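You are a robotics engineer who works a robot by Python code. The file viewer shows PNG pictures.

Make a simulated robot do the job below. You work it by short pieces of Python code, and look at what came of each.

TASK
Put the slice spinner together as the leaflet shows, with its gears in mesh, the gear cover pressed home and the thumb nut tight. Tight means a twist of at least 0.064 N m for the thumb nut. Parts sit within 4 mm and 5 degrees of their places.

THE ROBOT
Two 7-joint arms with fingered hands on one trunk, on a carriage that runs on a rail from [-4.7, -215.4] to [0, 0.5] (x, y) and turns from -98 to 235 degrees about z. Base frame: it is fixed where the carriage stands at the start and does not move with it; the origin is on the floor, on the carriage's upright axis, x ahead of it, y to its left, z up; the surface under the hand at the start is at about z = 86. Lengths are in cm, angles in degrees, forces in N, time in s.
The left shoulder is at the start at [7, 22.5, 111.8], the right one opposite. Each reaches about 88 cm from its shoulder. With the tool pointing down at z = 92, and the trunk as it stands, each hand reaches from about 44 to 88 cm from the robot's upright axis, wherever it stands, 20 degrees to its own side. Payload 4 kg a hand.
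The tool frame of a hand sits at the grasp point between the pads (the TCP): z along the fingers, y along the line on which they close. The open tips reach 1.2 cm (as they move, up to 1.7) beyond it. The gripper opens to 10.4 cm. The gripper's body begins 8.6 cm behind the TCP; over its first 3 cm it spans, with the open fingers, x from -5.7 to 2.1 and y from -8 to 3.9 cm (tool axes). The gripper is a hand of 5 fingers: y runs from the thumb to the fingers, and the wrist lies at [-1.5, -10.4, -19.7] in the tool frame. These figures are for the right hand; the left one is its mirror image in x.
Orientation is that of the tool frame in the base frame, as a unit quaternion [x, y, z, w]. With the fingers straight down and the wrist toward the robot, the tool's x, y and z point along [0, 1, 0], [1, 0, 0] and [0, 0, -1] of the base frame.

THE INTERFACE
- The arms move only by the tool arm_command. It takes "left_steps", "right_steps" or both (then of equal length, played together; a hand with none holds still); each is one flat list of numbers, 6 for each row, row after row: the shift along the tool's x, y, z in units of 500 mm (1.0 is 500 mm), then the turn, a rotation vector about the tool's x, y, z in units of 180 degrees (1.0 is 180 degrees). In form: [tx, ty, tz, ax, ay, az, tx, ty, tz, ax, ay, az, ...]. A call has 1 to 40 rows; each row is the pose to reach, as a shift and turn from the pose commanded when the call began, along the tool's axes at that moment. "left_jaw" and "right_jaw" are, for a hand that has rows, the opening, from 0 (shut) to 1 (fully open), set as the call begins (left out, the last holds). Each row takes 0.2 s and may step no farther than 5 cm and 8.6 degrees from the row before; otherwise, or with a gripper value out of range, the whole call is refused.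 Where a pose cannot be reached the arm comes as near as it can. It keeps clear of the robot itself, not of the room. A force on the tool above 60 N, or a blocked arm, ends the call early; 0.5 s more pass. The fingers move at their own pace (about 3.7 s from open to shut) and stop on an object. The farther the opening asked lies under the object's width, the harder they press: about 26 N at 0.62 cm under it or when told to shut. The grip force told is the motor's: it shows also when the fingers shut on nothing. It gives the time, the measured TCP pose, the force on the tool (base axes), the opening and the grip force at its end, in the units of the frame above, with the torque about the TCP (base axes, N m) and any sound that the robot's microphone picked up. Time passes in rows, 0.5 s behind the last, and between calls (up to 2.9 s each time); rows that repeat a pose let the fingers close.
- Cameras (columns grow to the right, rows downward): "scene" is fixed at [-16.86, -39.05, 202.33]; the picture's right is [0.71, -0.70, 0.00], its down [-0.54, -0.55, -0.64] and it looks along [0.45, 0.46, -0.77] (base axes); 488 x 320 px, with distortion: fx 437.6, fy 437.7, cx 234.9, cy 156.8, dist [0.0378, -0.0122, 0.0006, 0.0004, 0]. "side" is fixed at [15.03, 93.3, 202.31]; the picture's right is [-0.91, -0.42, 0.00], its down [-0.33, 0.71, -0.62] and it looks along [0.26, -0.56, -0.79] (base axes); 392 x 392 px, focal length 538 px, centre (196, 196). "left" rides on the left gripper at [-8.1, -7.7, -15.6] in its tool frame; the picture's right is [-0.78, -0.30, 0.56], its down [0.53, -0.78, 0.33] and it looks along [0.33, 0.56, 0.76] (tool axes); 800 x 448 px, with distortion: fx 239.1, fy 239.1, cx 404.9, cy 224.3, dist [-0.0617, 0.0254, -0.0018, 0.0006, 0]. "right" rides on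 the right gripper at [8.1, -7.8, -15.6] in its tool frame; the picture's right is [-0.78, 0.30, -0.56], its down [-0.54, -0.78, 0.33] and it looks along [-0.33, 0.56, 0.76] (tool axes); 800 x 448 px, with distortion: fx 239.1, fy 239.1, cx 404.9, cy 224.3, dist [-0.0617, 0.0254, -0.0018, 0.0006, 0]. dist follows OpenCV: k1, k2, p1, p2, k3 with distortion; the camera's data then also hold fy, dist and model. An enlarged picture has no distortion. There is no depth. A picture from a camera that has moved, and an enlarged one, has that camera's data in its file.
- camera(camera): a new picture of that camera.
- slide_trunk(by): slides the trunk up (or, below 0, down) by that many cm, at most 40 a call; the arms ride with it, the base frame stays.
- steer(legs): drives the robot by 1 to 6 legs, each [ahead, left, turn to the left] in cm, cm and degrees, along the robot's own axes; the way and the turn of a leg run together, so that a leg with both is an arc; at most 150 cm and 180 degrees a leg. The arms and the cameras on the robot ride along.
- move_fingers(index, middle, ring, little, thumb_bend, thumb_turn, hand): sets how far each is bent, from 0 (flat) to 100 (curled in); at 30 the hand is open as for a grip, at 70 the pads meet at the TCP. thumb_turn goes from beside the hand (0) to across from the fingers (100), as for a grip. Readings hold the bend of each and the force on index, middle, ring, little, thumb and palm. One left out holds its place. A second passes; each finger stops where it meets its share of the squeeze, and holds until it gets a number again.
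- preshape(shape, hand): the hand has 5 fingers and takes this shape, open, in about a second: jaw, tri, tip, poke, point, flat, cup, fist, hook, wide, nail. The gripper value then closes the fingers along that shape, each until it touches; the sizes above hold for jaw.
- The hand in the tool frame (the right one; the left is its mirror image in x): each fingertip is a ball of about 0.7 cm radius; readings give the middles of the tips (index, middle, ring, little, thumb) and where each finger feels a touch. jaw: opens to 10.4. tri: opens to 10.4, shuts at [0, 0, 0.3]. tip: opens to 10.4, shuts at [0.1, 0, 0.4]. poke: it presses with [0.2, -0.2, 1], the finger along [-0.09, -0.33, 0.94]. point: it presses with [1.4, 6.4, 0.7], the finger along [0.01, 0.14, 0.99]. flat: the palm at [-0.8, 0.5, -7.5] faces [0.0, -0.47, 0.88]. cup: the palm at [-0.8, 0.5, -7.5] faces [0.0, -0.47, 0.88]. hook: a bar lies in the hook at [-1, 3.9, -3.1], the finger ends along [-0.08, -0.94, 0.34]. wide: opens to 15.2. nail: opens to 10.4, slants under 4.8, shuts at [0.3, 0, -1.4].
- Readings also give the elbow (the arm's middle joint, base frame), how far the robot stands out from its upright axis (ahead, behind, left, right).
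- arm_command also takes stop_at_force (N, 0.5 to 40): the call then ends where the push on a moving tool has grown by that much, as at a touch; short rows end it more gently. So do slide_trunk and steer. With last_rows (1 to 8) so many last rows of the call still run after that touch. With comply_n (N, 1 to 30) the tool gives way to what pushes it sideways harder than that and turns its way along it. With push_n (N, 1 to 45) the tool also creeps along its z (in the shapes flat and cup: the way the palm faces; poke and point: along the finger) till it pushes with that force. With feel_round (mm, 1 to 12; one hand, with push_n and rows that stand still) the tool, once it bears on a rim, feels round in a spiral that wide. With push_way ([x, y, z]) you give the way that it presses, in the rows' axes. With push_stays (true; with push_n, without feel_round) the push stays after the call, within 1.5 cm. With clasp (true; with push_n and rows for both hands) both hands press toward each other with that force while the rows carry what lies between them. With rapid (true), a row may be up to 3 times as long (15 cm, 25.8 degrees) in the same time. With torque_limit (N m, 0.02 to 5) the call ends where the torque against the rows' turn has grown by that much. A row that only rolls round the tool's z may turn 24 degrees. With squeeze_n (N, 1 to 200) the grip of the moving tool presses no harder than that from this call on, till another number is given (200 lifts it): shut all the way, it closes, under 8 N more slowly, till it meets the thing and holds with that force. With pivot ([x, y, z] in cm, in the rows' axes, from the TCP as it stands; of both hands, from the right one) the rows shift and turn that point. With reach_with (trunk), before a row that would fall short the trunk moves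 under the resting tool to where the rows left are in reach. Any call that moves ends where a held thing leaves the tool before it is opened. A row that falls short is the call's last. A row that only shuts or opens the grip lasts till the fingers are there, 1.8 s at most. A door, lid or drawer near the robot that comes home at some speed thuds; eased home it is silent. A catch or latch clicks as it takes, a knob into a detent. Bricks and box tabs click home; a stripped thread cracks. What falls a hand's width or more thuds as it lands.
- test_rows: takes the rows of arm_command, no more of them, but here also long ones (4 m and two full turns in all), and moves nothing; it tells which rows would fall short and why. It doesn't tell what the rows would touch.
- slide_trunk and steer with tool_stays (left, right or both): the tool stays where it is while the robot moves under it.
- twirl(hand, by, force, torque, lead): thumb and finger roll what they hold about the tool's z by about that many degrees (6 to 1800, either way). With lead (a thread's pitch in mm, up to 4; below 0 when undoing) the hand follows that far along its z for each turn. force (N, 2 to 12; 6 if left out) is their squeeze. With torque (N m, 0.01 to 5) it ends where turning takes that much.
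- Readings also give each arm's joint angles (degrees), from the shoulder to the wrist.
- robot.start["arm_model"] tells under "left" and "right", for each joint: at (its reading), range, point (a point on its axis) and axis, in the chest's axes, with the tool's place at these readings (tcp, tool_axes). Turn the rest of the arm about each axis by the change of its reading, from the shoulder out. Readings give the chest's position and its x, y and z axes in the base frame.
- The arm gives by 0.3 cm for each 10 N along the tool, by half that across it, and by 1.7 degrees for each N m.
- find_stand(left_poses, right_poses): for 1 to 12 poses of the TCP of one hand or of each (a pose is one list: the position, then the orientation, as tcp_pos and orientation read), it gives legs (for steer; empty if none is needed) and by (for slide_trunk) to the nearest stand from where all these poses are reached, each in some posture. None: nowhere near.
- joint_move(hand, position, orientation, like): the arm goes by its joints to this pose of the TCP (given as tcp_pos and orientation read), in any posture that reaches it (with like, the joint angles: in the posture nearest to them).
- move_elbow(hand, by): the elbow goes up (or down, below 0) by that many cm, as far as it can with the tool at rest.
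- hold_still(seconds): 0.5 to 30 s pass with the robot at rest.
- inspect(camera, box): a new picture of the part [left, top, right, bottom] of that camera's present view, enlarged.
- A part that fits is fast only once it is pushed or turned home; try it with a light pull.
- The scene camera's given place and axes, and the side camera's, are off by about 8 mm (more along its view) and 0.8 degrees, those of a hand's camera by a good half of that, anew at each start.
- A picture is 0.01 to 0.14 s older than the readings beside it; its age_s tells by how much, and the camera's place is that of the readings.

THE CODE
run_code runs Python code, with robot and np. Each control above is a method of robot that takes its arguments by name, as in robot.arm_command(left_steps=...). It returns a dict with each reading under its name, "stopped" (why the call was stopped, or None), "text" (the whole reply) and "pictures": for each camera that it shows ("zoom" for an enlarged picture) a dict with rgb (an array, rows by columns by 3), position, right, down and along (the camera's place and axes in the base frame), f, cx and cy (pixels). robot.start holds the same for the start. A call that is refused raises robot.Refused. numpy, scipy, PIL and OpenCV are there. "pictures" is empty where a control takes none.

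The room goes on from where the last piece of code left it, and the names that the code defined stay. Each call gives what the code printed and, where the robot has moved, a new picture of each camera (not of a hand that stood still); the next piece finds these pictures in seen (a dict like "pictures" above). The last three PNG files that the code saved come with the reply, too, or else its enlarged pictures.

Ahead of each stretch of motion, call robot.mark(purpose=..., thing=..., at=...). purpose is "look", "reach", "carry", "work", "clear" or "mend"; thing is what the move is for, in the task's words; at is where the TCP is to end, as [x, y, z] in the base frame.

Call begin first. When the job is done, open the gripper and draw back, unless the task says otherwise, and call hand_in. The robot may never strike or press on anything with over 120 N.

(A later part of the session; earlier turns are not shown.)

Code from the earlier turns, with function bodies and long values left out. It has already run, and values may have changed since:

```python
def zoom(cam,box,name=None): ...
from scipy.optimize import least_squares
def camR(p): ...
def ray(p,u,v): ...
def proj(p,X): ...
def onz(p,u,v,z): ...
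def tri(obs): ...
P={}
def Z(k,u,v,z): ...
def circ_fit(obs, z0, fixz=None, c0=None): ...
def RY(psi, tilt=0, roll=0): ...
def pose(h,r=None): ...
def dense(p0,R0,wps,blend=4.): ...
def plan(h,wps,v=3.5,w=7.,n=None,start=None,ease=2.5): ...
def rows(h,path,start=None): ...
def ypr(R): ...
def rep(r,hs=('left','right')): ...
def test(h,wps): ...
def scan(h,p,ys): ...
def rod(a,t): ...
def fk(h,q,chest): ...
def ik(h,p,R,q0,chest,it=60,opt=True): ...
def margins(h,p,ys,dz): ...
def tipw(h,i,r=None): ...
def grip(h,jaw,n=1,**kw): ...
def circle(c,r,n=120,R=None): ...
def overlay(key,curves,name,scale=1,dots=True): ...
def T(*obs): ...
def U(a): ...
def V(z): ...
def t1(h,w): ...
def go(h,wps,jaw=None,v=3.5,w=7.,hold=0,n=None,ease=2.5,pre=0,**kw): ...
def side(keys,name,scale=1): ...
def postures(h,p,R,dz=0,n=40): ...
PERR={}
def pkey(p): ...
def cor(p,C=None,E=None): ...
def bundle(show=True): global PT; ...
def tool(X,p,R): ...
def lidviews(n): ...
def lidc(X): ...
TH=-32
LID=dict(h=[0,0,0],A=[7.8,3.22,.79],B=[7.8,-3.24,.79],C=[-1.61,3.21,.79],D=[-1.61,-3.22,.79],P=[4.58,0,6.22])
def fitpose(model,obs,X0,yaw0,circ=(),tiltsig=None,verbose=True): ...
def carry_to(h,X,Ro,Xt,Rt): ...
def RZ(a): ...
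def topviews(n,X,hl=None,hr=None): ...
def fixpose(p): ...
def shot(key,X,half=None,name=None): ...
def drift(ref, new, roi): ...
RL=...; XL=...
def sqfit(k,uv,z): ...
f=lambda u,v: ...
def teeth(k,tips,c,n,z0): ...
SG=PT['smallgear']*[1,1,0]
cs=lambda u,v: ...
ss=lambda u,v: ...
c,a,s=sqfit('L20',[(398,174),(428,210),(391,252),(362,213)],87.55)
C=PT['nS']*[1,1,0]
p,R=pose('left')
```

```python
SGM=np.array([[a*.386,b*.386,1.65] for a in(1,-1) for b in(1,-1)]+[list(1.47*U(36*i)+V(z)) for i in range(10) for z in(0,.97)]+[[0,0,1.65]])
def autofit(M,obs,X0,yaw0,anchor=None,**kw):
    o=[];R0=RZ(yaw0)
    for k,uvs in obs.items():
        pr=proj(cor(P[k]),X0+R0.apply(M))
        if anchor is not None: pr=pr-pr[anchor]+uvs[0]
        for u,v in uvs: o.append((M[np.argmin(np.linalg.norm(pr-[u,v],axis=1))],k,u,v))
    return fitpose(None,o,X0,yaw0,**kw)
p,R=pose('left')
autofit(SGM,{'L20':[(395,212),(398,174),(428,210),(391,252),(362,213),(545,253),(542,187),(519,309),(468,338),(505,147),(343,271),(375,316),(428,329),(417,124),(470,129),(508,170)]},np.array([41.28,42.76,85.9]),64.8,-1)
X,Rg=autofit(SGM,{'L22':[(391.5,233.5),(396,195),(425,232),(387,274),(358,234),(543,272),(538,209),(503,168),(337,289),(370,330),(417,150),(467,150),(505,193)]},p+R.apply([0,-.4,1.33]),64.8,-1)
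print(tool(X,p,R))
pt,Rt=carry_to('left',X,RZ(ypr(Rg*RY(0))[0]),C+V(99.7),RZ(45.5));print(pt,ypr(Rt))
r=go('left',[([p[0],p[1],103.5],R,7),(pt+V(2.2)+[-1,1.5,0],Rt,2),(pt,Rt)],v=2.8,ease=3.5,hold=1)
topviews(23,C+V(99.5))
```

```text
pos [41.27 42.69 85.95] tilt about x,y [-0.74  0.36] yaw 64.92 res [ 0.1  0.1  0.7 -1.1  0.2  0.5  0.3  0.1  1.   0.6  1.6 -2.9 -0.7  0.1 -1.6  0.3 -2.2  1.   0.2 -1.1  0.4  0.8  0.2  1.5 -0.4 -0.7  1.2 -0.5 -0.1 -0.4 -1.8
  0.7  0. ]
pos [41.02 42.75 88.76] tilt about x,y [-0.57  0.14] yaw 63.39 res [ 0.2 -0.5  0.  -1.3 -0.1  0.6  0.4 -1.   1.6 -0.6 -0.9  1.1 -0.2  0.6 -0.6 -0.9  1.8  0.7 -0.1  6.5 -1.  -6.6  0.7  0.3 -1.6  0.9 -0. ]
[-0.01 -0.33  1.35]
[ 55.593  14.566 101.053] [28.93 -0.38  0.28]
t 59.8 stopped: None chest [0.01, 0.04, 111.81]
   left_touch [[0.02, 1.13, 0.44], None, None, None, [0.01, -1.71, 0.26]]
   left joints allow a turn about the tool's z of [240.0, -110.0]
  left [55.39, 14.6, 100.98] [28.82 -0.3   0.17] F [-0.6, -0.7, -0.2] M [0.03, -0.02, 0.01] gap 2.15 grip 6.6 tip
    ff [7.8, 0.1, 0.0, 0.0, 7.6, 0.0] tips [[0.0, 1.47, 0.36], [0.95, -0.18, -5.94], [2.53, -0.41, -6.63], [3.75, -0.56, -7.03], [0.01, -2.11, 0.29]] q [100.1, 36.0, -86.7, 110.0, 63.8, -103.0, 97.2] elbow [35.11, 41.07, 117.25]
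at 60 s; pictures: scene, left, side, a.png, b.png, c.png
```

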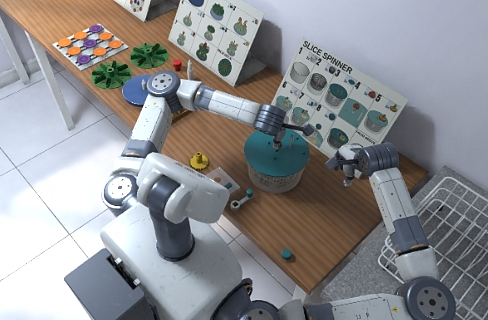

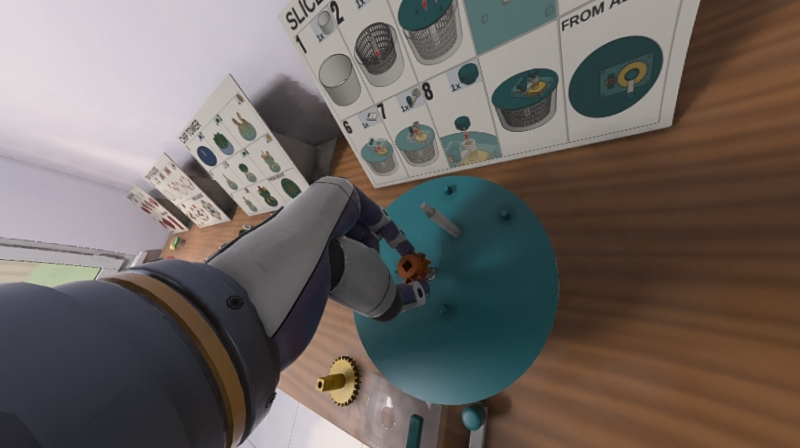

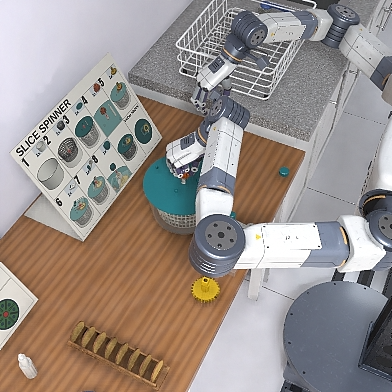

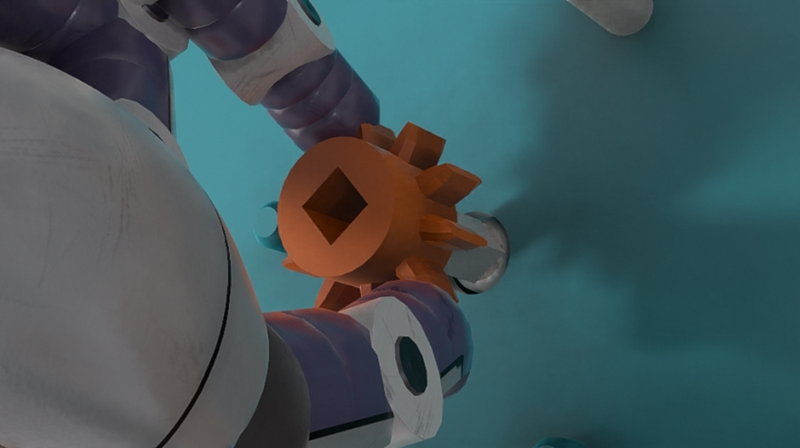

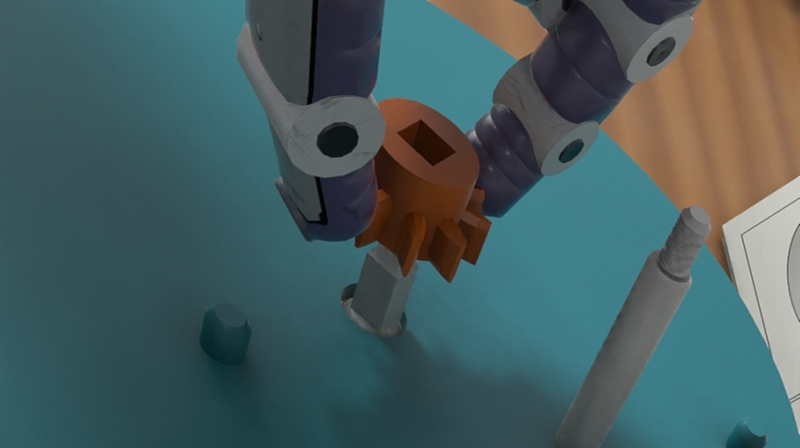

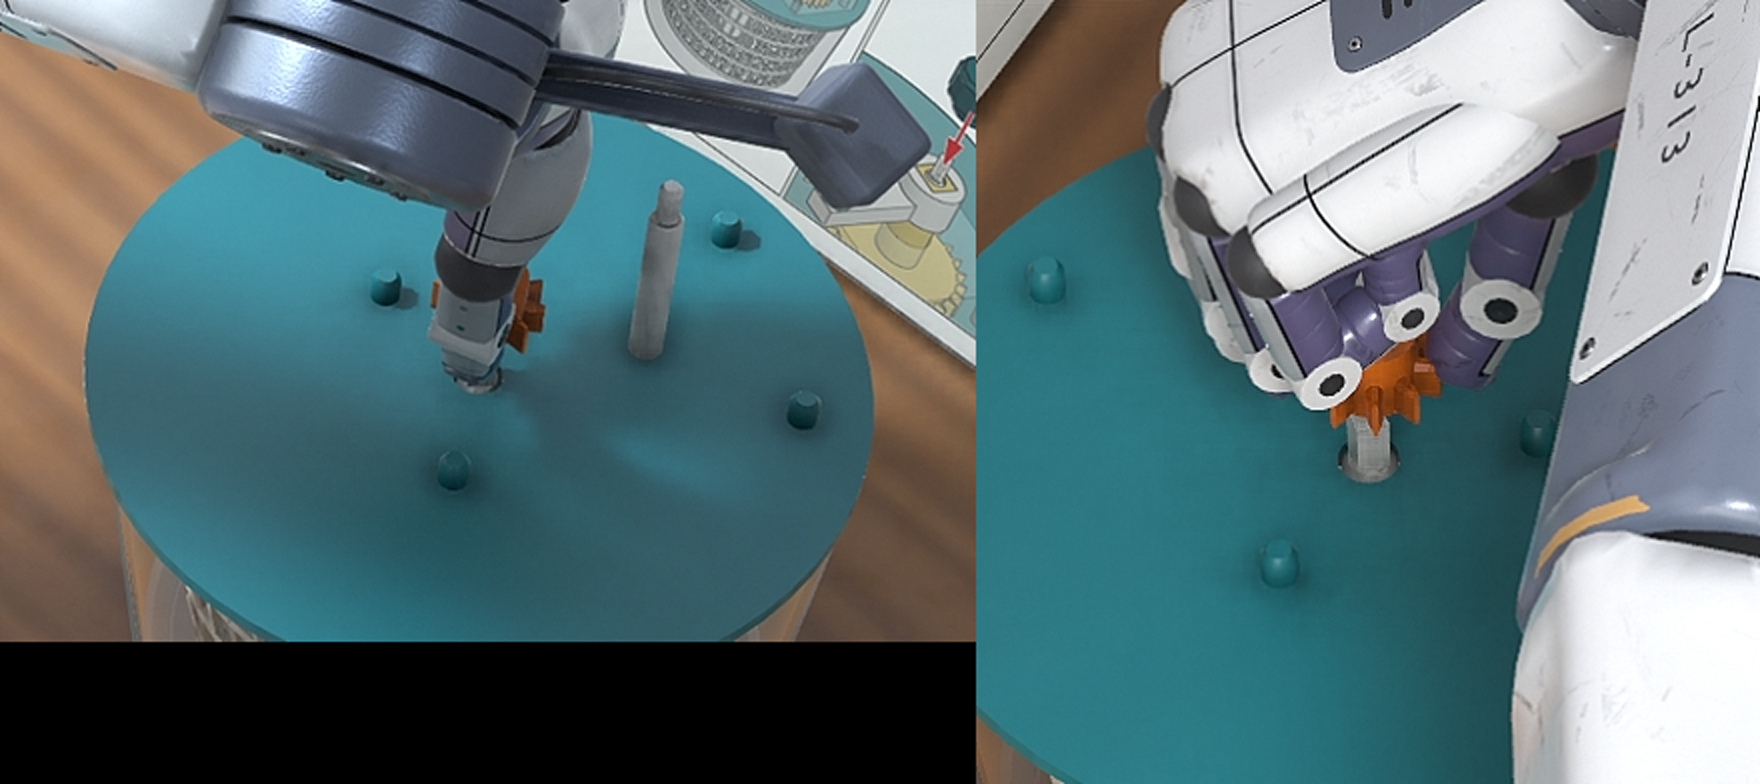

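```python
def reloc(obs):
    k0=pkey(P[obs[0][1]])
    def res(e): return np.r_[np.concatenate([proj(cor(P[k],None,{k0:e}),PT[n] if isinstance(n,str) else n)[0]-[u,v] for n,k,u,v in obs])/1.2,e/[.07,.07,.07,.14,.14,.14]]
    r0=res(np.zeros(6)); s=least_squares(res,np.zeros(6),loss='soft_l1',f_scale=2); PERR[k0]=s.x; print('reloc',s.x.round(2),'before',(r0[:-6]*1.2).round(0),'after',(s.fun[:-6]*1.2).round(1))
reloc([('nH','L23',477,252),('nC','L23',266,220)])
reloc([('nH','R23',374,309),('nD','R23',229,313),('nP','R23',698,215),('nA','R23',752,424),('leafBL','R23',723,227)])
X,Rg=autofit(SGM,{'L23':[(335,205),(339,166),(368,203),(331,245),(302,206),(487,243),(481,181),(446,139),(282,263),(315,304),(360,123),(409,122)],'R23':[(426.5,142.5),(397,132),(420,119),(456,153),(434,166),(405,277),(450,283),(475,266),(356,247)]},C+V(99.65),45.5,-1)
print(T(('L23',335,205),('R23',426.5,142.5)),PT['nS'])
print(proj(cor(P['S23']),X+Rg.apply(SGM[4:24:2]))*2+[976,0])
```

```text
reloc [ 0.03  0.12  0.04  0.01 -0.01  0.01] before [-9. -3. -7. -2.] after [-0.8 -0.4  0.4  0.3]
reloc [ 0.02 -0.06  0.03  0.01 -0.04  0.09] before [-1.  1.  0.  2.  1. -1.  2.  1. -1. -1.] after [-1.   0.4  0.3  0.5  0.3 -1.3  0.8  1.  -0.3 -0.5]
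pos [55.19 14.39 99.67] tilt about x,y [-1.36  1.05] yaw 46.87 res [ 0.3 -1.7  0.1 -1.9  0.5 -1.3  0.5 -1.7  1.2 -1.2  0.4 -0.8  1.1 -2.   0.  -1.2  1.6  0.5  0.2  5.2 -1.2 -8.   1.6 -2.  -1.7  0.2 -2.4  0.5 -1.3  0.8 -1.8
 -0.4 -3.  -0.2 -2.5 -3.3 -2.1 -2.2 -1.7 -2.2 -2.  -3.   0. ]
(array([ 55.207,  14.377, 101.386]), array([0.022, 0.022])) [55.31  14.406 98.987]
[[1305.049  405.652]
 [1332.486  430.968]
 [1374.811  438.431]
 [1415.619  425.087]
 [1439.113  396.179]
 [1436.43   362.942]
 [1408.87   338.042]
 [1367.019  330.782]
 [1326.627  343.837]
 [1302.916  372.361]]
at 60 s; pictures: none, as the robot has not moved
```

```python
p1,R1=carry_to('left',X,RZ(46.7),C+V(99.3),RZ(45.7))
r=go('left',[(p1,R1,.1),(p1-V(2.1),R1)],v=0.3,ease=1,stop_at_force=3)
topviews(24,C+V(98.5))
```

```text
t 61.9 stopped: None chest [0.01, 0.09, 112.0]
   left_touch [[0.02, 1.15, 0.42], None, None, None, [0.02, -1.68, 0.46]]
   left joints allow a turn about the tool's z of [240.0, -110.0]
  left [55.53, 14.5, 98.84] [27.58 -0.29  0.18] F [0.3, -0.3, -0.9] M [0.02, 0.0, 0.01] gap 1.98 grip 7.1 tip
    ff [7.5, 0.1, 0.0, 0.1, 7.3, 0.0] tips [[0.0, 1.47, 0.36], [0.95, -0.18, -5.94], [2.53, -0.41, -6.63], [3.75, -0.56, -7.03], [0.19, -2.06, 0.34]] q [98.5, 36.5, -88.9, 110.8, 61.6, -100.2, 97.7] elbow [35.24, 41.26, 116.4]
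at 62 s; pictures: scene, left, side, a.png, b.png, c.png
```

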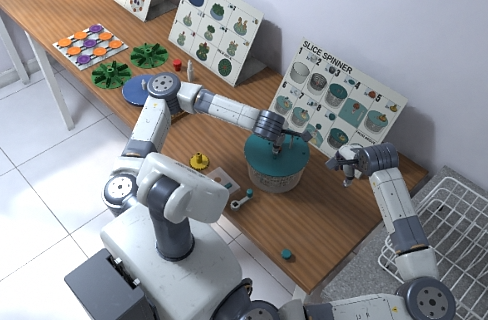

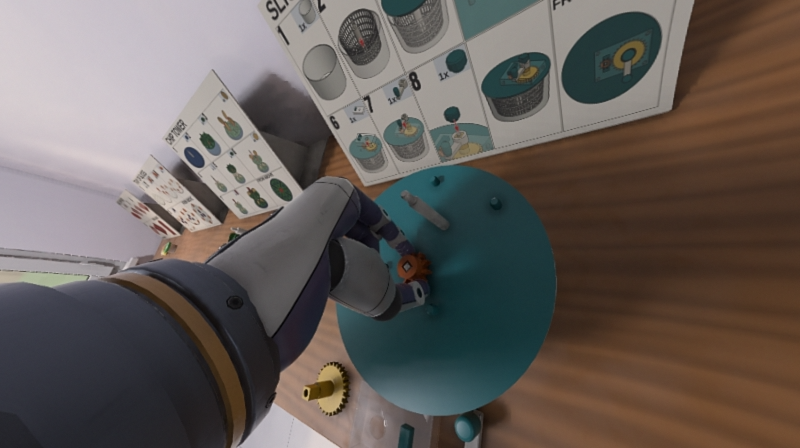

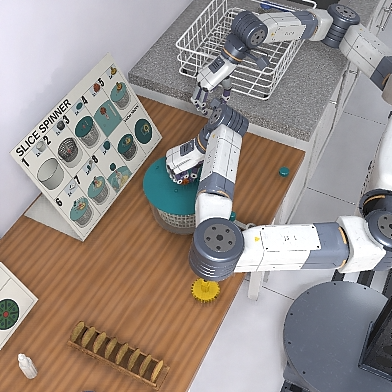

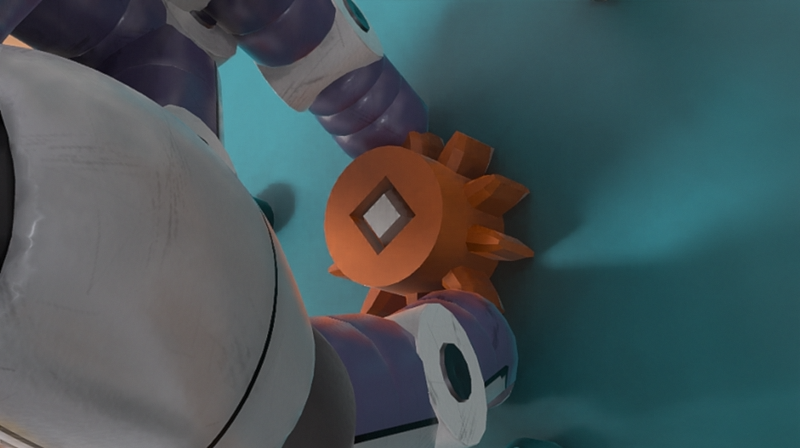

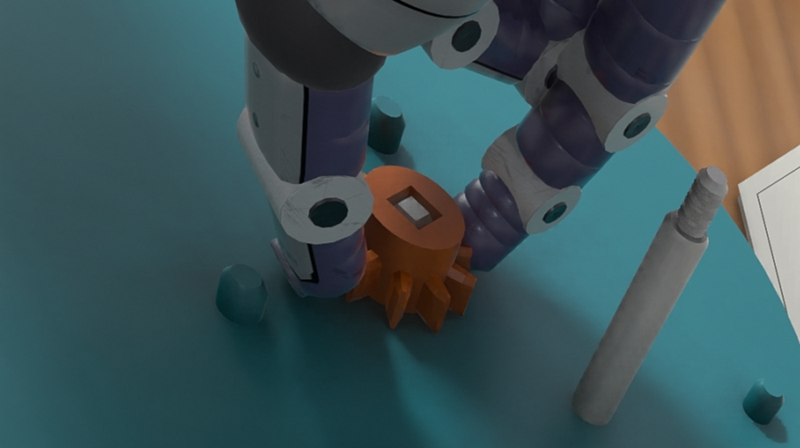

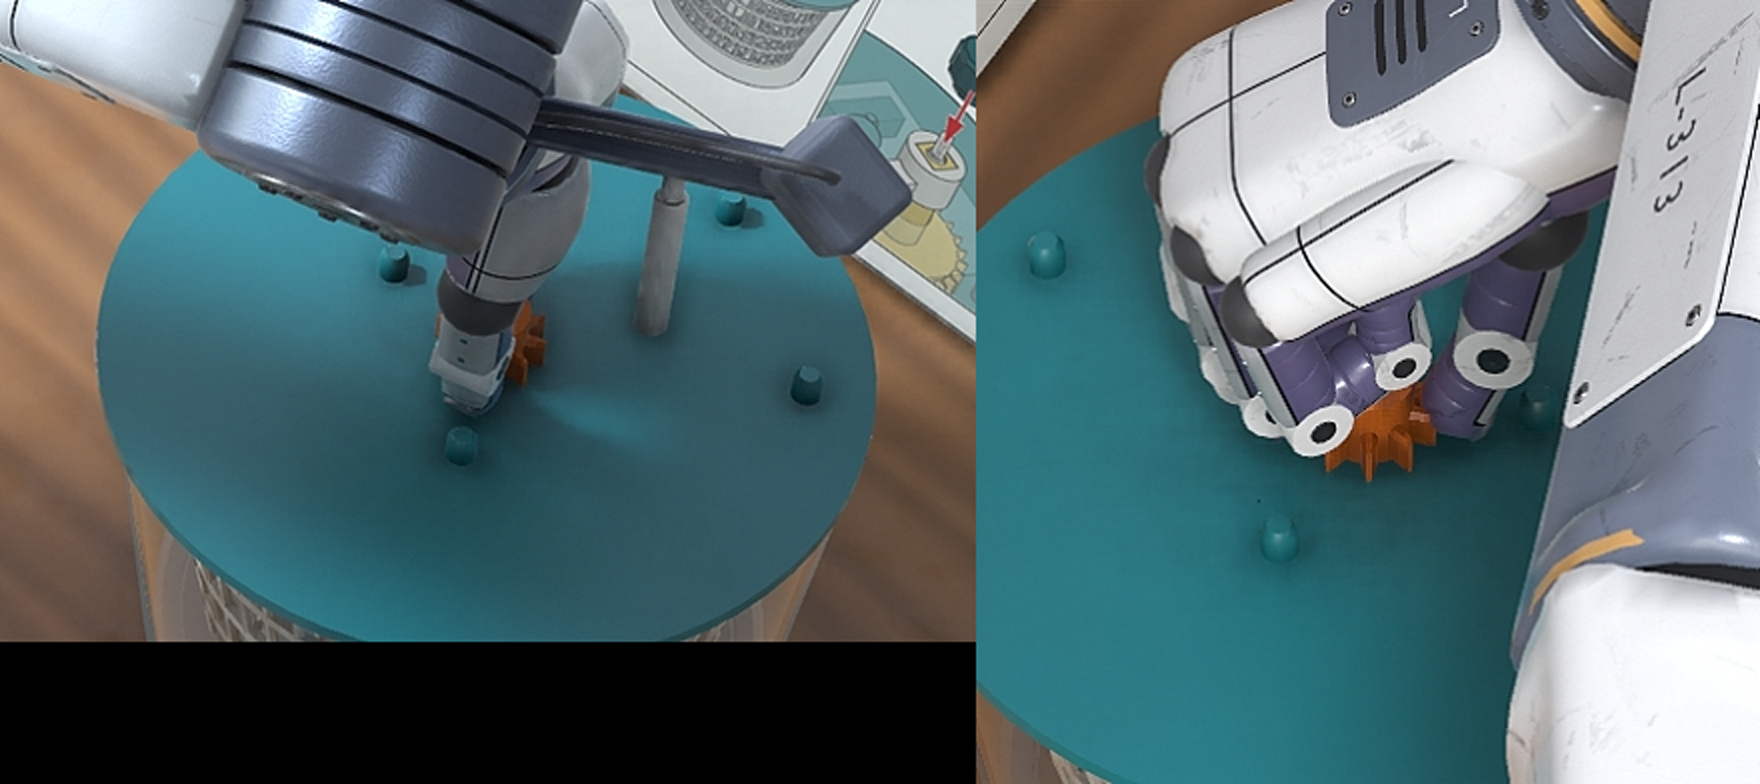

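```python
zoom('left',[555,5,675,110],'d.png')
BG=PT['biggear']*[1,1,0]; p,R=pose('left'); PP=PT['nP']*[1,1,0]
W=[(p+V(6.5),R,2.5),(BG+V(101)+[1,-1,0],RY(1.4),5),(BG+V(93.2),RY(1.4))]
print(t1('left',W+[(BG+V(90.3),RY(1.4)),(BG+V(109),RY(1.4)),(PP+V(110),RY(-26)),(PP+V(101.5),RY(-26))]))
robot.mark(purpose='clear',thing='small gear',at=(p+V(6.5)).tolist())
r=grip('left',0.32)
robot.mark(purpose='reach',thing='big gear',at=(BG+V(90.4)).tolist())
r=go('left',W,v=3,ease=3.5,hold=1)
shot('L25',BG+V(90),90,'a.png');shot('R25',C+V(98.5),None,'b.png');shot('C25',C+V(98));shot('S25',C+V(98));side(['C25','S25'],'c.png',2)
print(proj(cor(P['L25']),PT['biggear']))
```

```text
every row is in reach
t 63.3 stopped: None chest [0.01, 0.08, 112.0]
   left_mean force [-0.08, 0.07, -0.2]
   right_mean force [-0.32, -0.03, -0.06]
   left joints allow a turn about the tool's z of [240.0, -110.0]
  left [55.53, 14.47, 98.86] [27.58 -0.29  0.18] F [0.4, -0.5, -0.1] M [0.0, 0.0, -0.01] gap 3.31 grip 0.1 tip
    ff [0.0, 0.1, 0.0, 0.1, 0.0, 0.1] tips [[-0.06, 2.41, 0.44], [0.93, -0.43, -4.87], [2.55, -0.6, -5.74], [3.67, -0.84, -6.14], [0.02, -2.48, 0.3]] q [98.5, 36.5, -88.9, 110.8, 61.6, -100.2, 97.7] elbow [35.24, 41.26, 116.4]
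t 66.9 stopped: None chest [0.0, 0.08, 111.99]
   left joints allow a turn about the tool's z of [220.0, -110.0]
  left [39.84, 34.82, 92.78] [ 1.46 -0.08  0.24] F [-0.1, -1.0, -1.1] M [0.02, -0.01, -0.03] gap 3.31 grip 0.0 tip
    ff [0.0, 0.1, 0.0, 0.0, 0.0, 0.1] tips [[-0.06, 2.41, 0.44], [0.93, -0.43, -4.87], [2.49, -0.65, -5.6], [3.67, -0.84, -6.14], [0.02, -2.48, 0.3]] q [88.3, 97.3, -86.9, 140.8, 63.0, -65.4, 51.0] elbow [4.76, 56.66, 112.09]
[[377.665 212.819]]
at 67 s; pictures: scene, left, side, a.png, b.png, c.png
```

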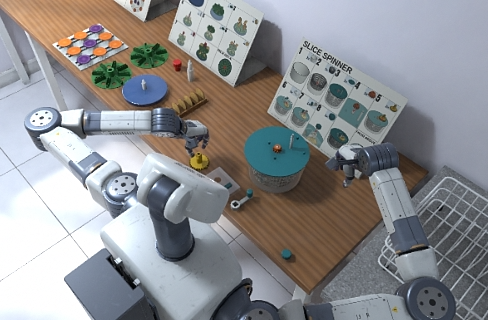

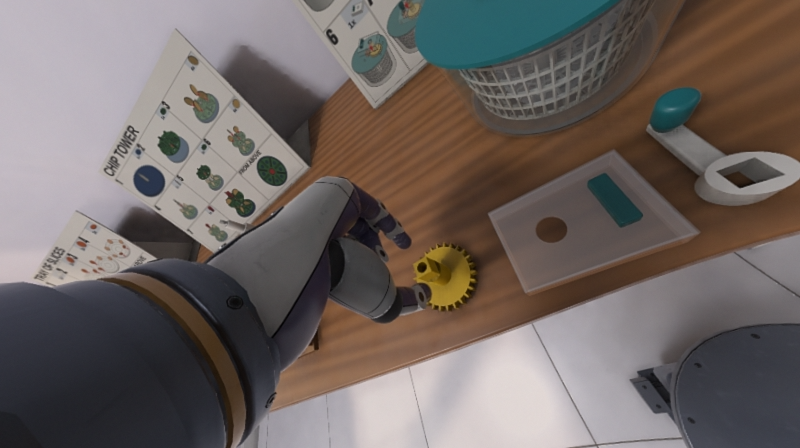

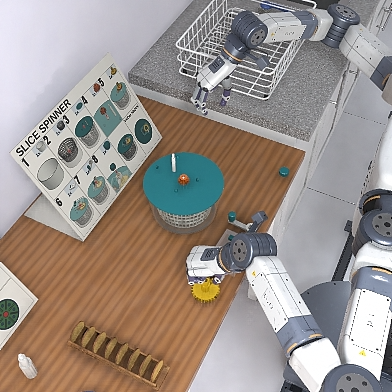

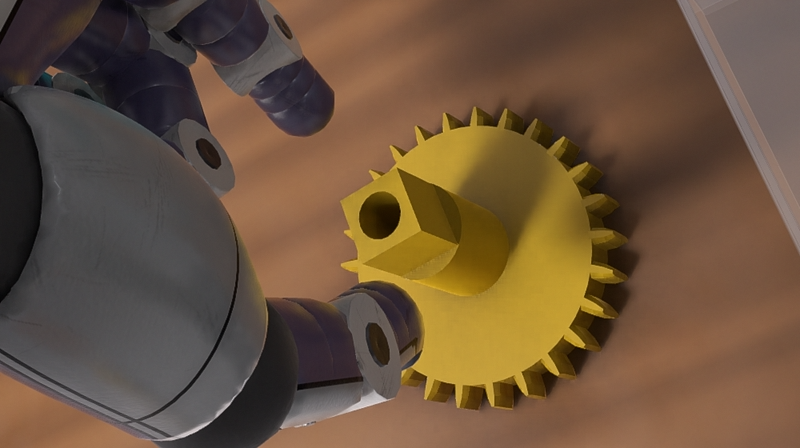

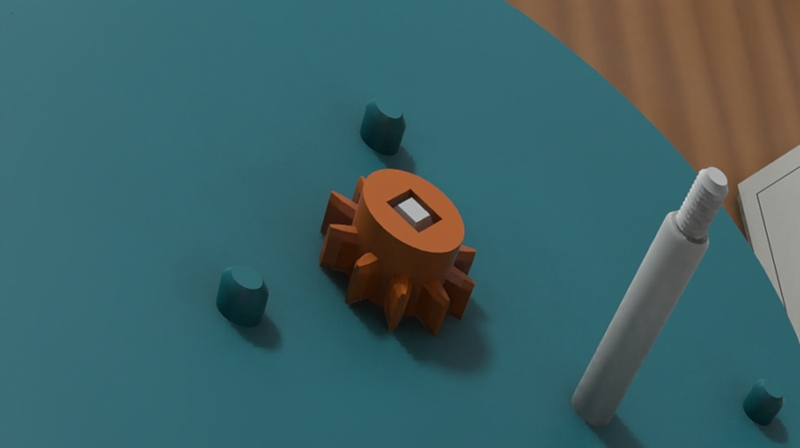

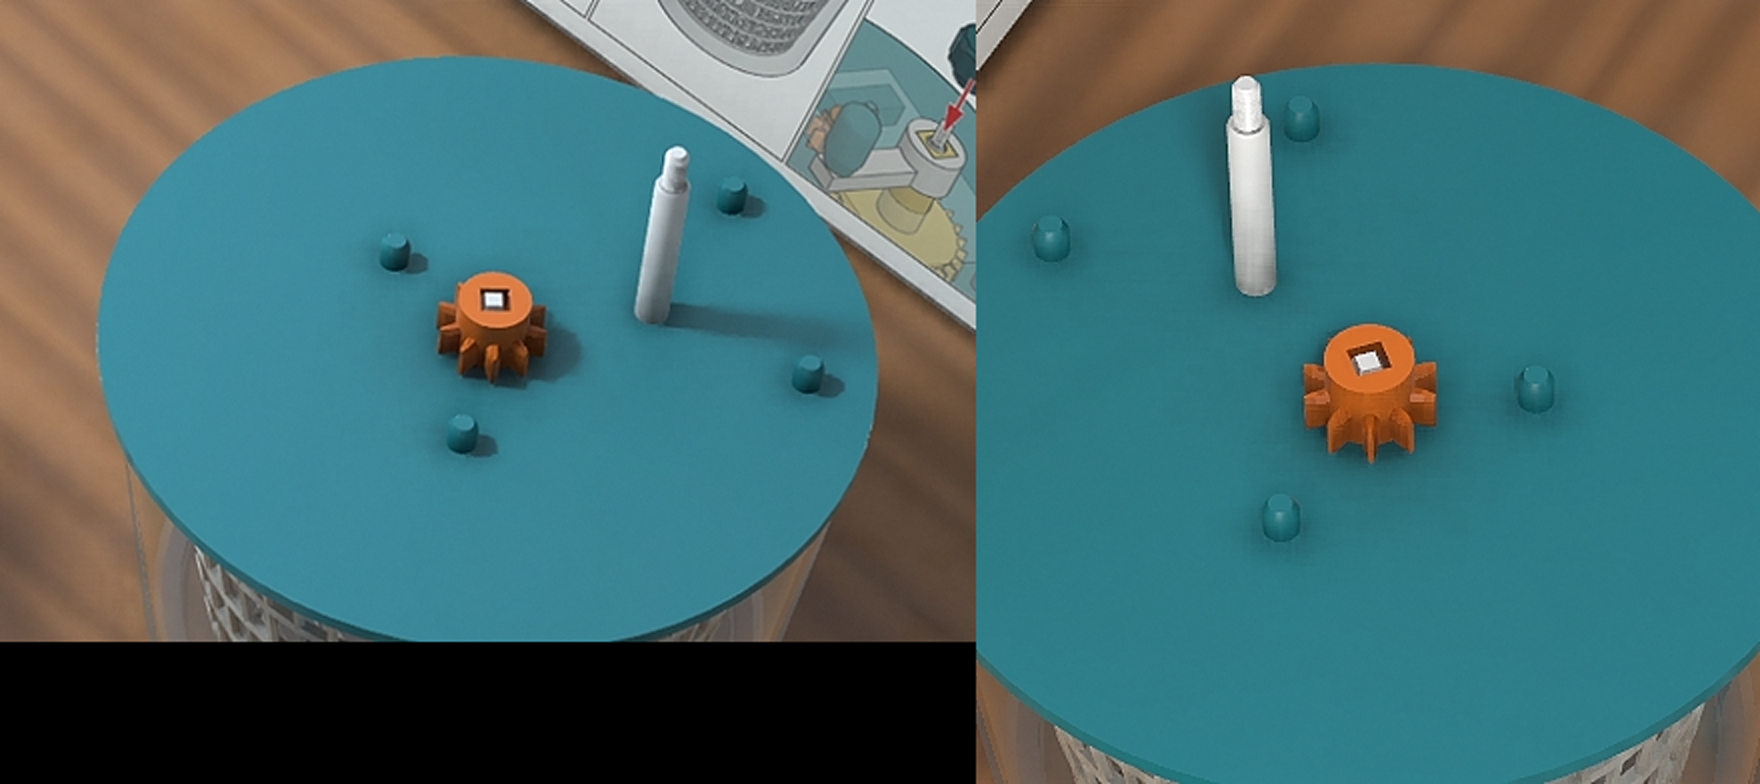

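```python
c,a,s=sqfit('L25',[(340,201),(397,167),(421,229),(361,262)],PT['biggear'][2]);print(c,a,s)
for z in(89.2,89.4,89.6):print(z,Z('L25',458,244,z),Z('L25',421,229,90.89))
r=go('left',[([c[0],c[1],91.6],RY(1.4),.3),([c[0],c[1],90.45],RY(1.4))],v=0.8,ease=1.5)
shot('L26',BG+V(90),90,'a.png')
```

```text
[39.88 34.63 90.89] 0.5 1.439
89.2 [39.196 33.921 89.2  ] [39.175 33.886 90.89 ]
89.4 [39.12  33.845 89.4  ] [39.175 33.886 90.89 ]
89.6 [39.044 33.769 89.6  ] [39.175 33.886 90.89 ]
t 67.9 stopped: None chest [0.01, 0.08, 111.99]
   left joints allow a turn about the tool's z of [220.0, -110.0]
  left [39.89, 34.49, 90.57] [ 1.46  0.16 -0.16] F [1.1, 0.4, -0.5] M [0.0, 0.0, 0.02] gap 3.31 grip 0.1 tip
    ff [0.0, 0.0, 0.0, 0.0, 0.0, 0.0] tips [[-0.06, 2.41, 0.44], [0.93, -0.43, -4.87], [2.49, -0.65, -5.6], [3.67, -0.84, -6.14], [0.02, -2.48, 0.3]] q [85.4, 96.7, -89.5, 140.6, 58.5, -62.3, 53.4] elbow [4.87, 56.31, 112.29]
at 68 s; pictures: scene, left, side, a.png
```

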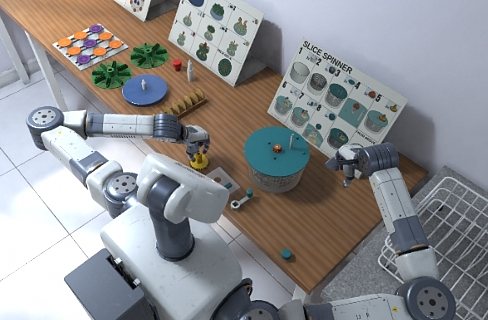

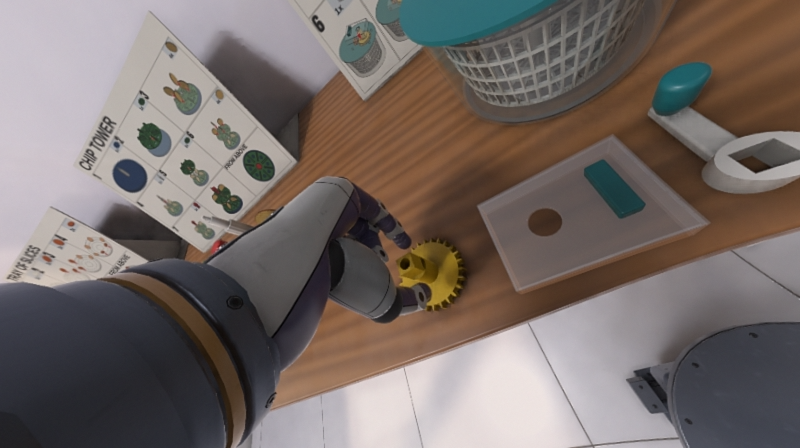

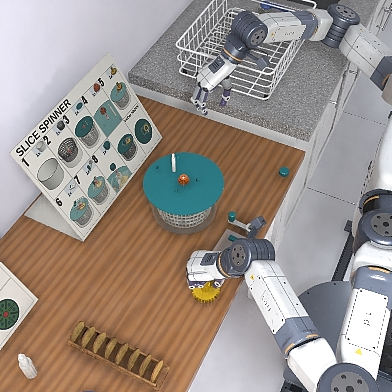

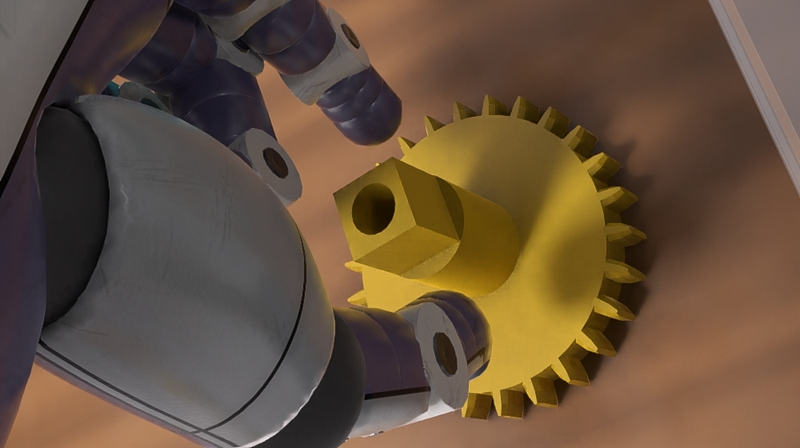

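```python
p,R=pose('left'); c,a,s=sqfit('L26',[(332,195),(392,157),(417,225),(354,259)],PT['biggear'][2]);o=tool(c,p,R);print(c,a,s,o)
r=go('left',[(p+R.apply([o[0]*.7,0,0.05]),R)],jaw=0,n=1,hold=6,squeeze_n=10)
shot('L27',BG+V(90),90,'a.png')
def updlid(obs):
    global XL,RL,C,PP,TH
    XL,RL=fitpose(LID,obs,C+V(97.3),TH,tiltsig=.15)
    for n,m in dict(nH='h',nA='A',nB='B',nC='C',nD='D',nP='P').items(): PT[n]=XL+RL.apply(LID[m])
    C=XL*[1,1,0]; PP=PT['nP']*[1,1,0]; TH=float(ypr(RL*RY(0))[0])
reloc([('leafBL','R25',737,186)])
updlid([('P','C25')+cs(677,153),('A','C25')+cs(734,184),('B','C25')+cs(811,362),('C','C25')+cs(396,240),('D','C25')+cs(463,422),('P','S25')+ss(1245,84),('A','S25')+ss(1050,223),('B','S25')+ss(1301,104),('C','S25')+ss(1280,504),('D','S25')+ss(1536,374),('P','R25',716,177),('A','R25',770,387),('C','R25',387,108),('D','R25',246,276)])
Xs,Rs=autofit(SGM,{'R25':[(413,210.5),(386,201),(410,188),(442,219),(419,233),(392,330),(437,335),(461,319),(345,303),(318,265),(320,232),(332,191),(477,250),(475,283)]},C+V(97.4),45.5,-1,tiltsig=.5)
print(C,PP,TH)
```

```text
[39.97 34.63 90.89] 1.1 1.446 [ 0.14  0.08 -0.32]
t 69.8 stopped: None chest [0.01, 0.08, 111.99]
   left_mean force [-0.05, -0.12, 0.04]
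   left_touch [[-0.13, 0.66, 0.46], None, None, None, [0.02, -0.82, 0.3]]
   right_mean force [-0.07, 0.0, 0.07]
   left joints allow a turn about the tool's z of [220.0, -110.0]
  left [39.89, 34.54, 90.61] [ 1.46  0.16 -0.16] F [0.6, 0.0, 0.3] M [-0.02, -0.01, 0.01] gap 1.1 grip 9.6 tip
    ff [9.2, 0.1, 0.0, 0.0, 9.3, 0.0] tips [[-0.03, 1.2, 0.43], [0.79, -0.44, -5.4], [2.38, -0.71, -6.23], [3.57, -0.8, -6.67], [-0.08, -1.23, 0.24]] q [85.3, 96.7, -89.5, 140.4, 58.5, -62.3, 53.3] elbow [4.87, 56.31, 112.29]
reloc [ 0.    0.01  0.01  0.03 -0.01  0.01] before [ 0. -1.] after [ 0.  -0.1]
pos [55.3  14.42 97.35] tilt about x,y [-0.03  0.1 ] yaw -31.66 res [-0.1 -0.4 -0.7 -0.6 -0.8  0.   0.  -0.   0.2 -0.1  0.1  0.1  0.4  0.8  0.1  0.2  0.2 -1.  -0.6 -0.1 -0.4 -0.2  1.5  0.5  0.3 -0.3 -0.7  0.7 -0.2  0.7  0. ]
pos [55.29 14.16 97.5 ] tilt about x,y [-0.54 -0.08] yaw 44.19 res [ 1.1  0.1 -0.9  1.  -0.1  0.7  0.4  0.1 -0.6 -0.2 -0.4  0.2 -1.1  0.6  1.3 -0.6  1.2 -0.1  0.5 -0.6  0.1 -1.4 -1.4  0.  -1.  -0.   1.2  0.  -1.1 -0.2 -0. ]
[55.3   14.418  0.   ] [59.21  12.018  0.   ] -31.66
at 70 s; pictures: scene, left, side, a.png
```

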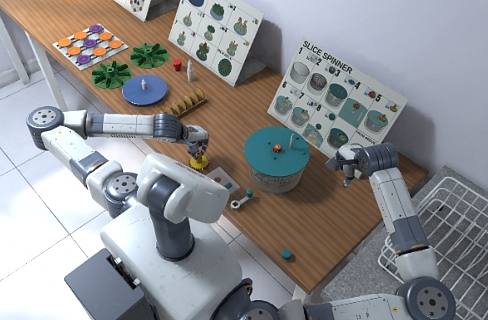

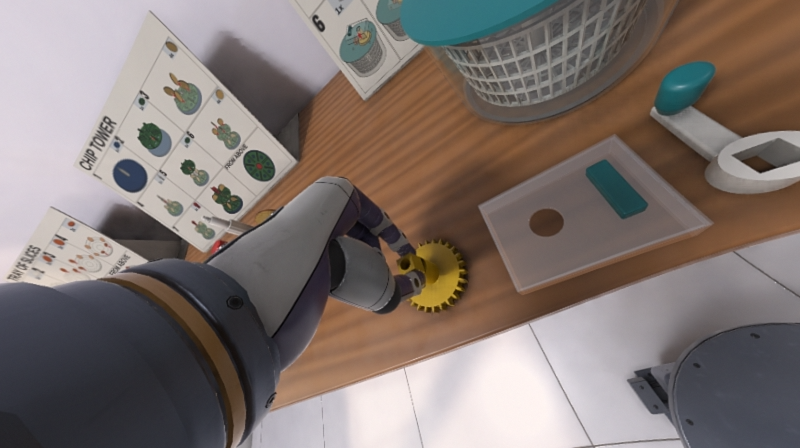

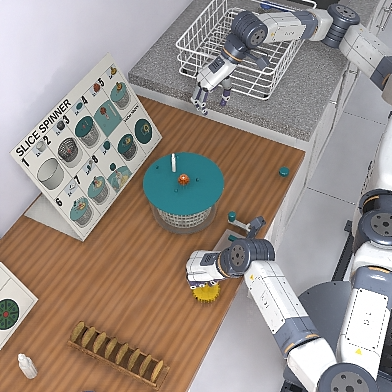

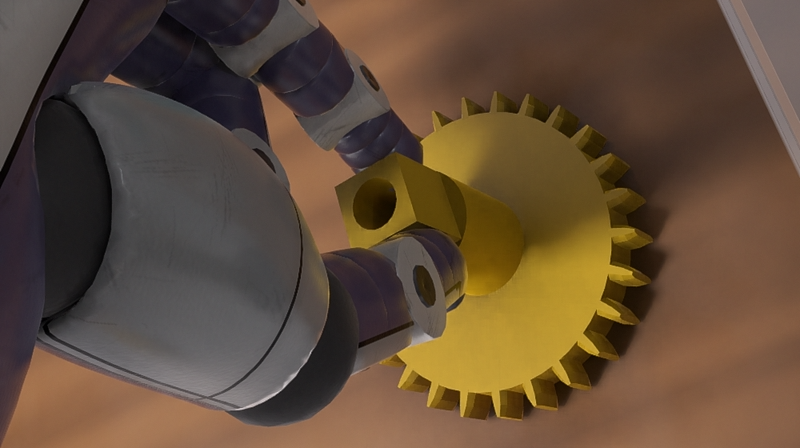

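```python
p,R=pose('left'); X=np.array([c[0],c[1],85.9])
pt,Rt=carry_to('left',X,RZ(1.2),PP+V(104.4),RZ(-26.3));print(pt,ypr(Rt))
robot.mark(purpose='carry',thing='big gear',at=(pt-V(7)).tolist())
W=[(p+V(5),R,3),([43,31,109],RY(-4),7),(pt+V(1.6)+[-1,1.2,0],Rt,1.5),(pt,Rt)];print(t1('left',W))
r=go('left',W,v=2.8,ease=3.5,hold=1)
topviews(28,PP+V(104.5),100,90)
```

```text
[ 59.097  11.975 109.11 ] [-26.04   0.16  -0.16]
every row is in reach
t 74.0 stopped: None chest [0.03, -0.07, 111.82]
   left_touch [[-0.09, 0.71, 0.39], None, None, None, [0.0, -0.85, 0.33]]
   left joints allow a turn about the tool's z of [110.0, -140.0]
  left [59.12, 11.98, 109.29] [-26.15   0.22  -0.13] F [-0.4, -0.3, 0.1] M [0.0, -0.01, -0.01] gap 1.02 grip 9.9 tip
    ff [9.2, 0.0, 0.1, 0.1, 9.2, 0.0] tips [[-0.03, 1.2, 0.43], [0.77, -0.16, -5.8], [2.46, -0.41, -6.56], [3.74, -0.53, -7.06], [-0.08, -1.23, 0.24]] q [102.4, 40.1, -77.6, 96.7, 82.7, -77.7, 32.5] elbow [33.47, 42.66, 117.89]
at 74 s; pictures: scene, left, side, a.png, b.png, c.png
```

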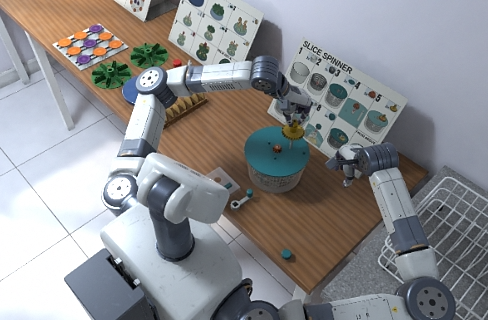

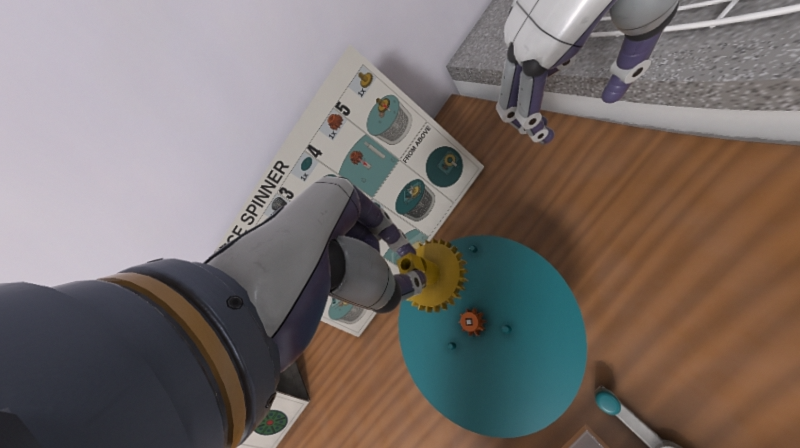

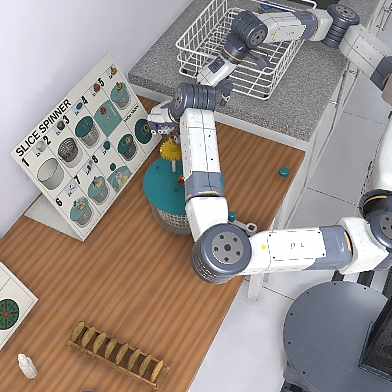

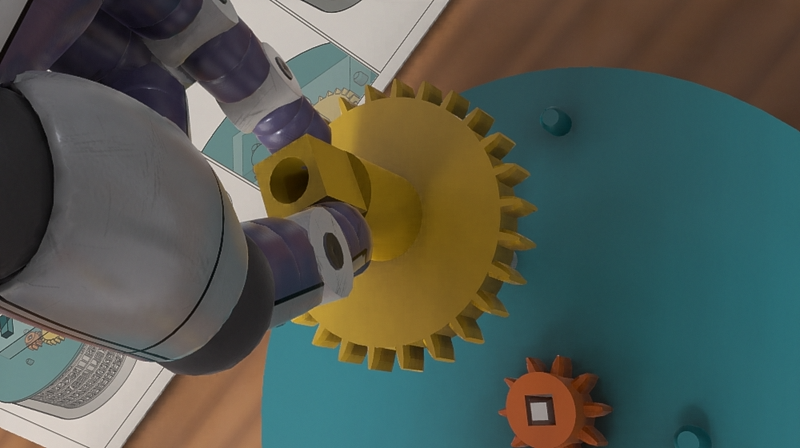

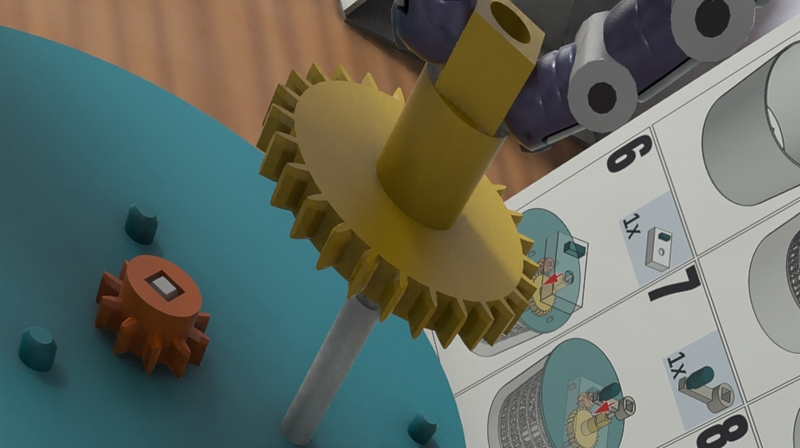

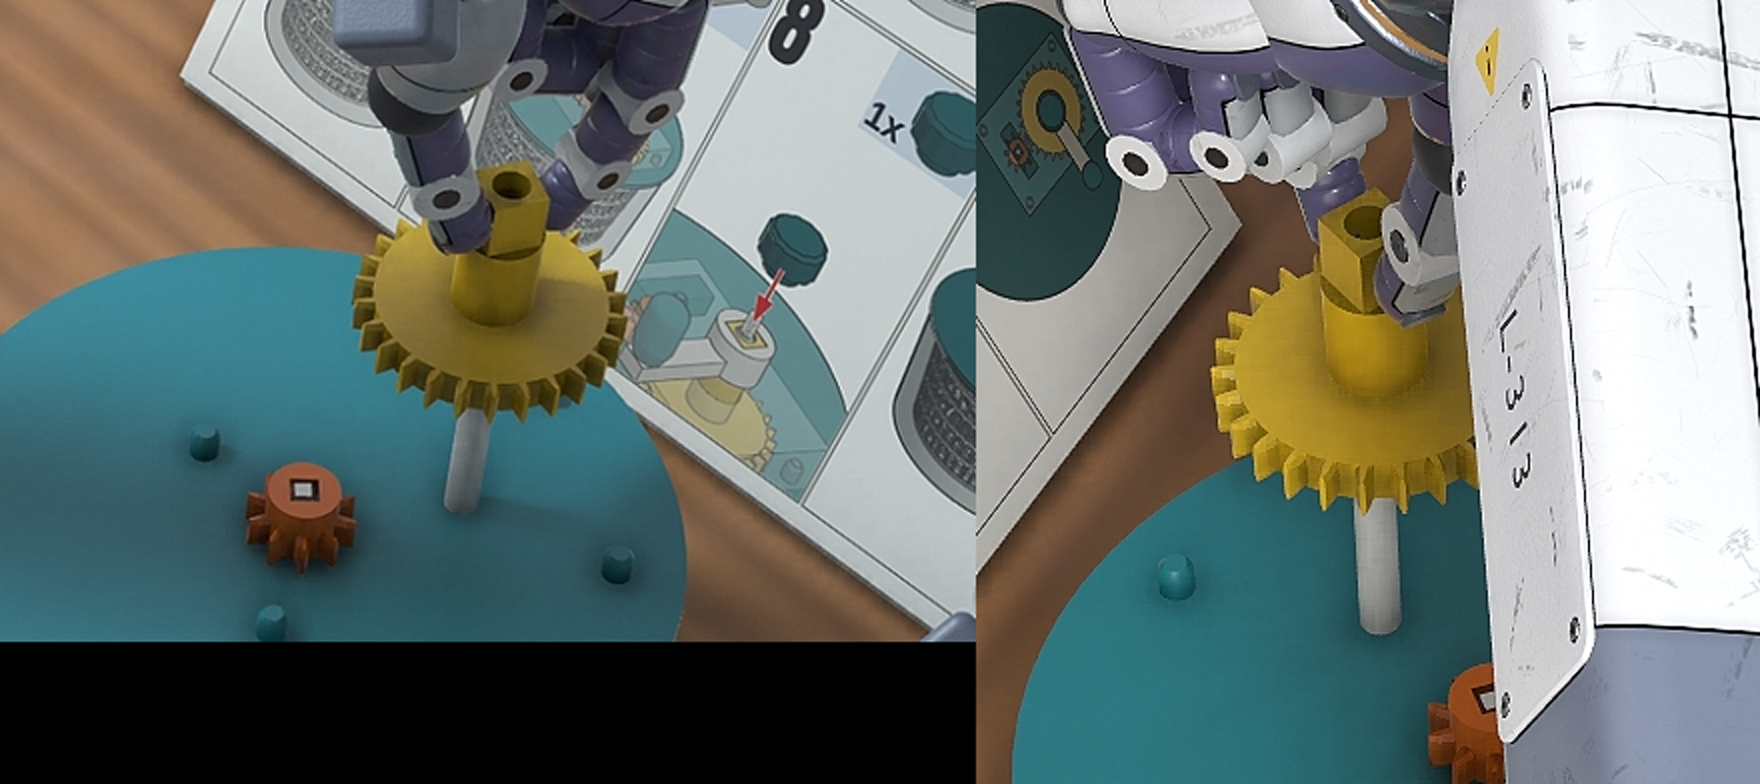

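```python
reloc([('nB','L28',549,117),('nD','L28',687,442)])
reloc([('nC','R28',146,210),('nD','R28',40,335),('nA','R28',427,421)])
BGM=np.array([[a*.723,b*.723,5.0] for a in(1,-1) for b in(1,-1)]+[list(3.53*U(360/26*i)+V(z)) for i in range(26) for z in(0.,)]+[[0,0,5.0]])
cc=[0,0,.97]
X,Rg=autofit(BGM,{'L28':[(289,180),(253,166),(308,133),(537,210),(535,246),(526,282),(508,316),(483,342),(530,175)],'R28':[(510,21),(546,34),(535,63),(317,269),(348,297),(381,321),(413,339),(446,349),(473,351),(290,236)],'C28':[cs(512,185),cs(489,421),cs(457,418),cs(522,420),cs(553,415)],'S28':[ss(1364,223),ss(1326,512),ss(1366,515),ss(1406,513),ss(1445,502),ss(1290,498)]},PP+V(104.5),-26.3,-1,
 circ=[(cc,2.97,'L28',400,97),(cc,2.97,'L28',500,210),(cc,2.97,'L28',385,346),(cc,2.97,'R28',294,120),(cc,2.97,'R28',335,80),(cc,2.97,'R28',523,262),(cc,2.97,'R28',480,301)])
print(PT['nP'],T(('L28',289,180),('R28',510,21),('C28',)+cs(512,185),('S28',)+ss(1364,223)))
autofit(SGM,{'L28':[(540.5,410.5),(525,395),(553,396),(556,425),(528,425),(611,409),(501,378),(498,412),(528,357),(560,354)]},C+V(97.4),44.5,-1,tiltsig=.5)
```

```text
reloc [ 0.   -0.08 -0.01 -0.05  0.   -0.02] before [ 2. -3.  2. -3.] after [ 0.7 -0.3 -0.2 -0.1]
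reloc [ 0.01  0.02  0.04  0.02 -0.14  0.09] before [-1. -1. -0. -1.  2. -5.] after [-0.8  0.9 -0.1  0.5  1.5 -2.8]
pos [ 58.95  11.97 104.6 ] tilt about x,y [0.34 0.85] yaw -27.38 res [-3.6  0.1 -3.4  0.1 -5.   0.5  0.7 -1.6  1.6  0.5  0.6  1.9  0.2  1.7 -0.   3.4  0.1 -2.5  1.9 -0.9 -0.1 -2.8  0.9  0.3 -2.   0.3 -1.2  2.  -0.1  2.3  1.7
  1.8  0.1  1.7  0.3  1.9 -2.1  0.3 -0.6 -0.7 -0.   1.9 -0.9  0.8  0.3  1.9  0.6  0.8  2.9 -1.6 -0.9 -1.3 -0.8 -0.1 -0.1 -0.1  0.3  0.8 -1.4 -0.4 -0.2  2.
 -1.5  0.2 -0.6 -0.4 -0.4 -0. ]
[ 59.21   12.018 103.561] (array([ 59.074,  11.964, 109.503]), array([0.067, 0.064, 0.026, 0.067]))
pos [55.31 14.3  97.31] tilt about x,y [ 0.08 -0.36] yaw 43.17 res [-0.2 -0.6 -0.2 -0.1 -0.5 -1.9  0.1  0.4  0.   0.7  1.7  0.5  3.2  0.1 -0.1 -0.8 -1.   0.  -1.5  1.5  0.2 -0.7 -0. ]
at 74 s; pictures: none, as the robot has not moved
```

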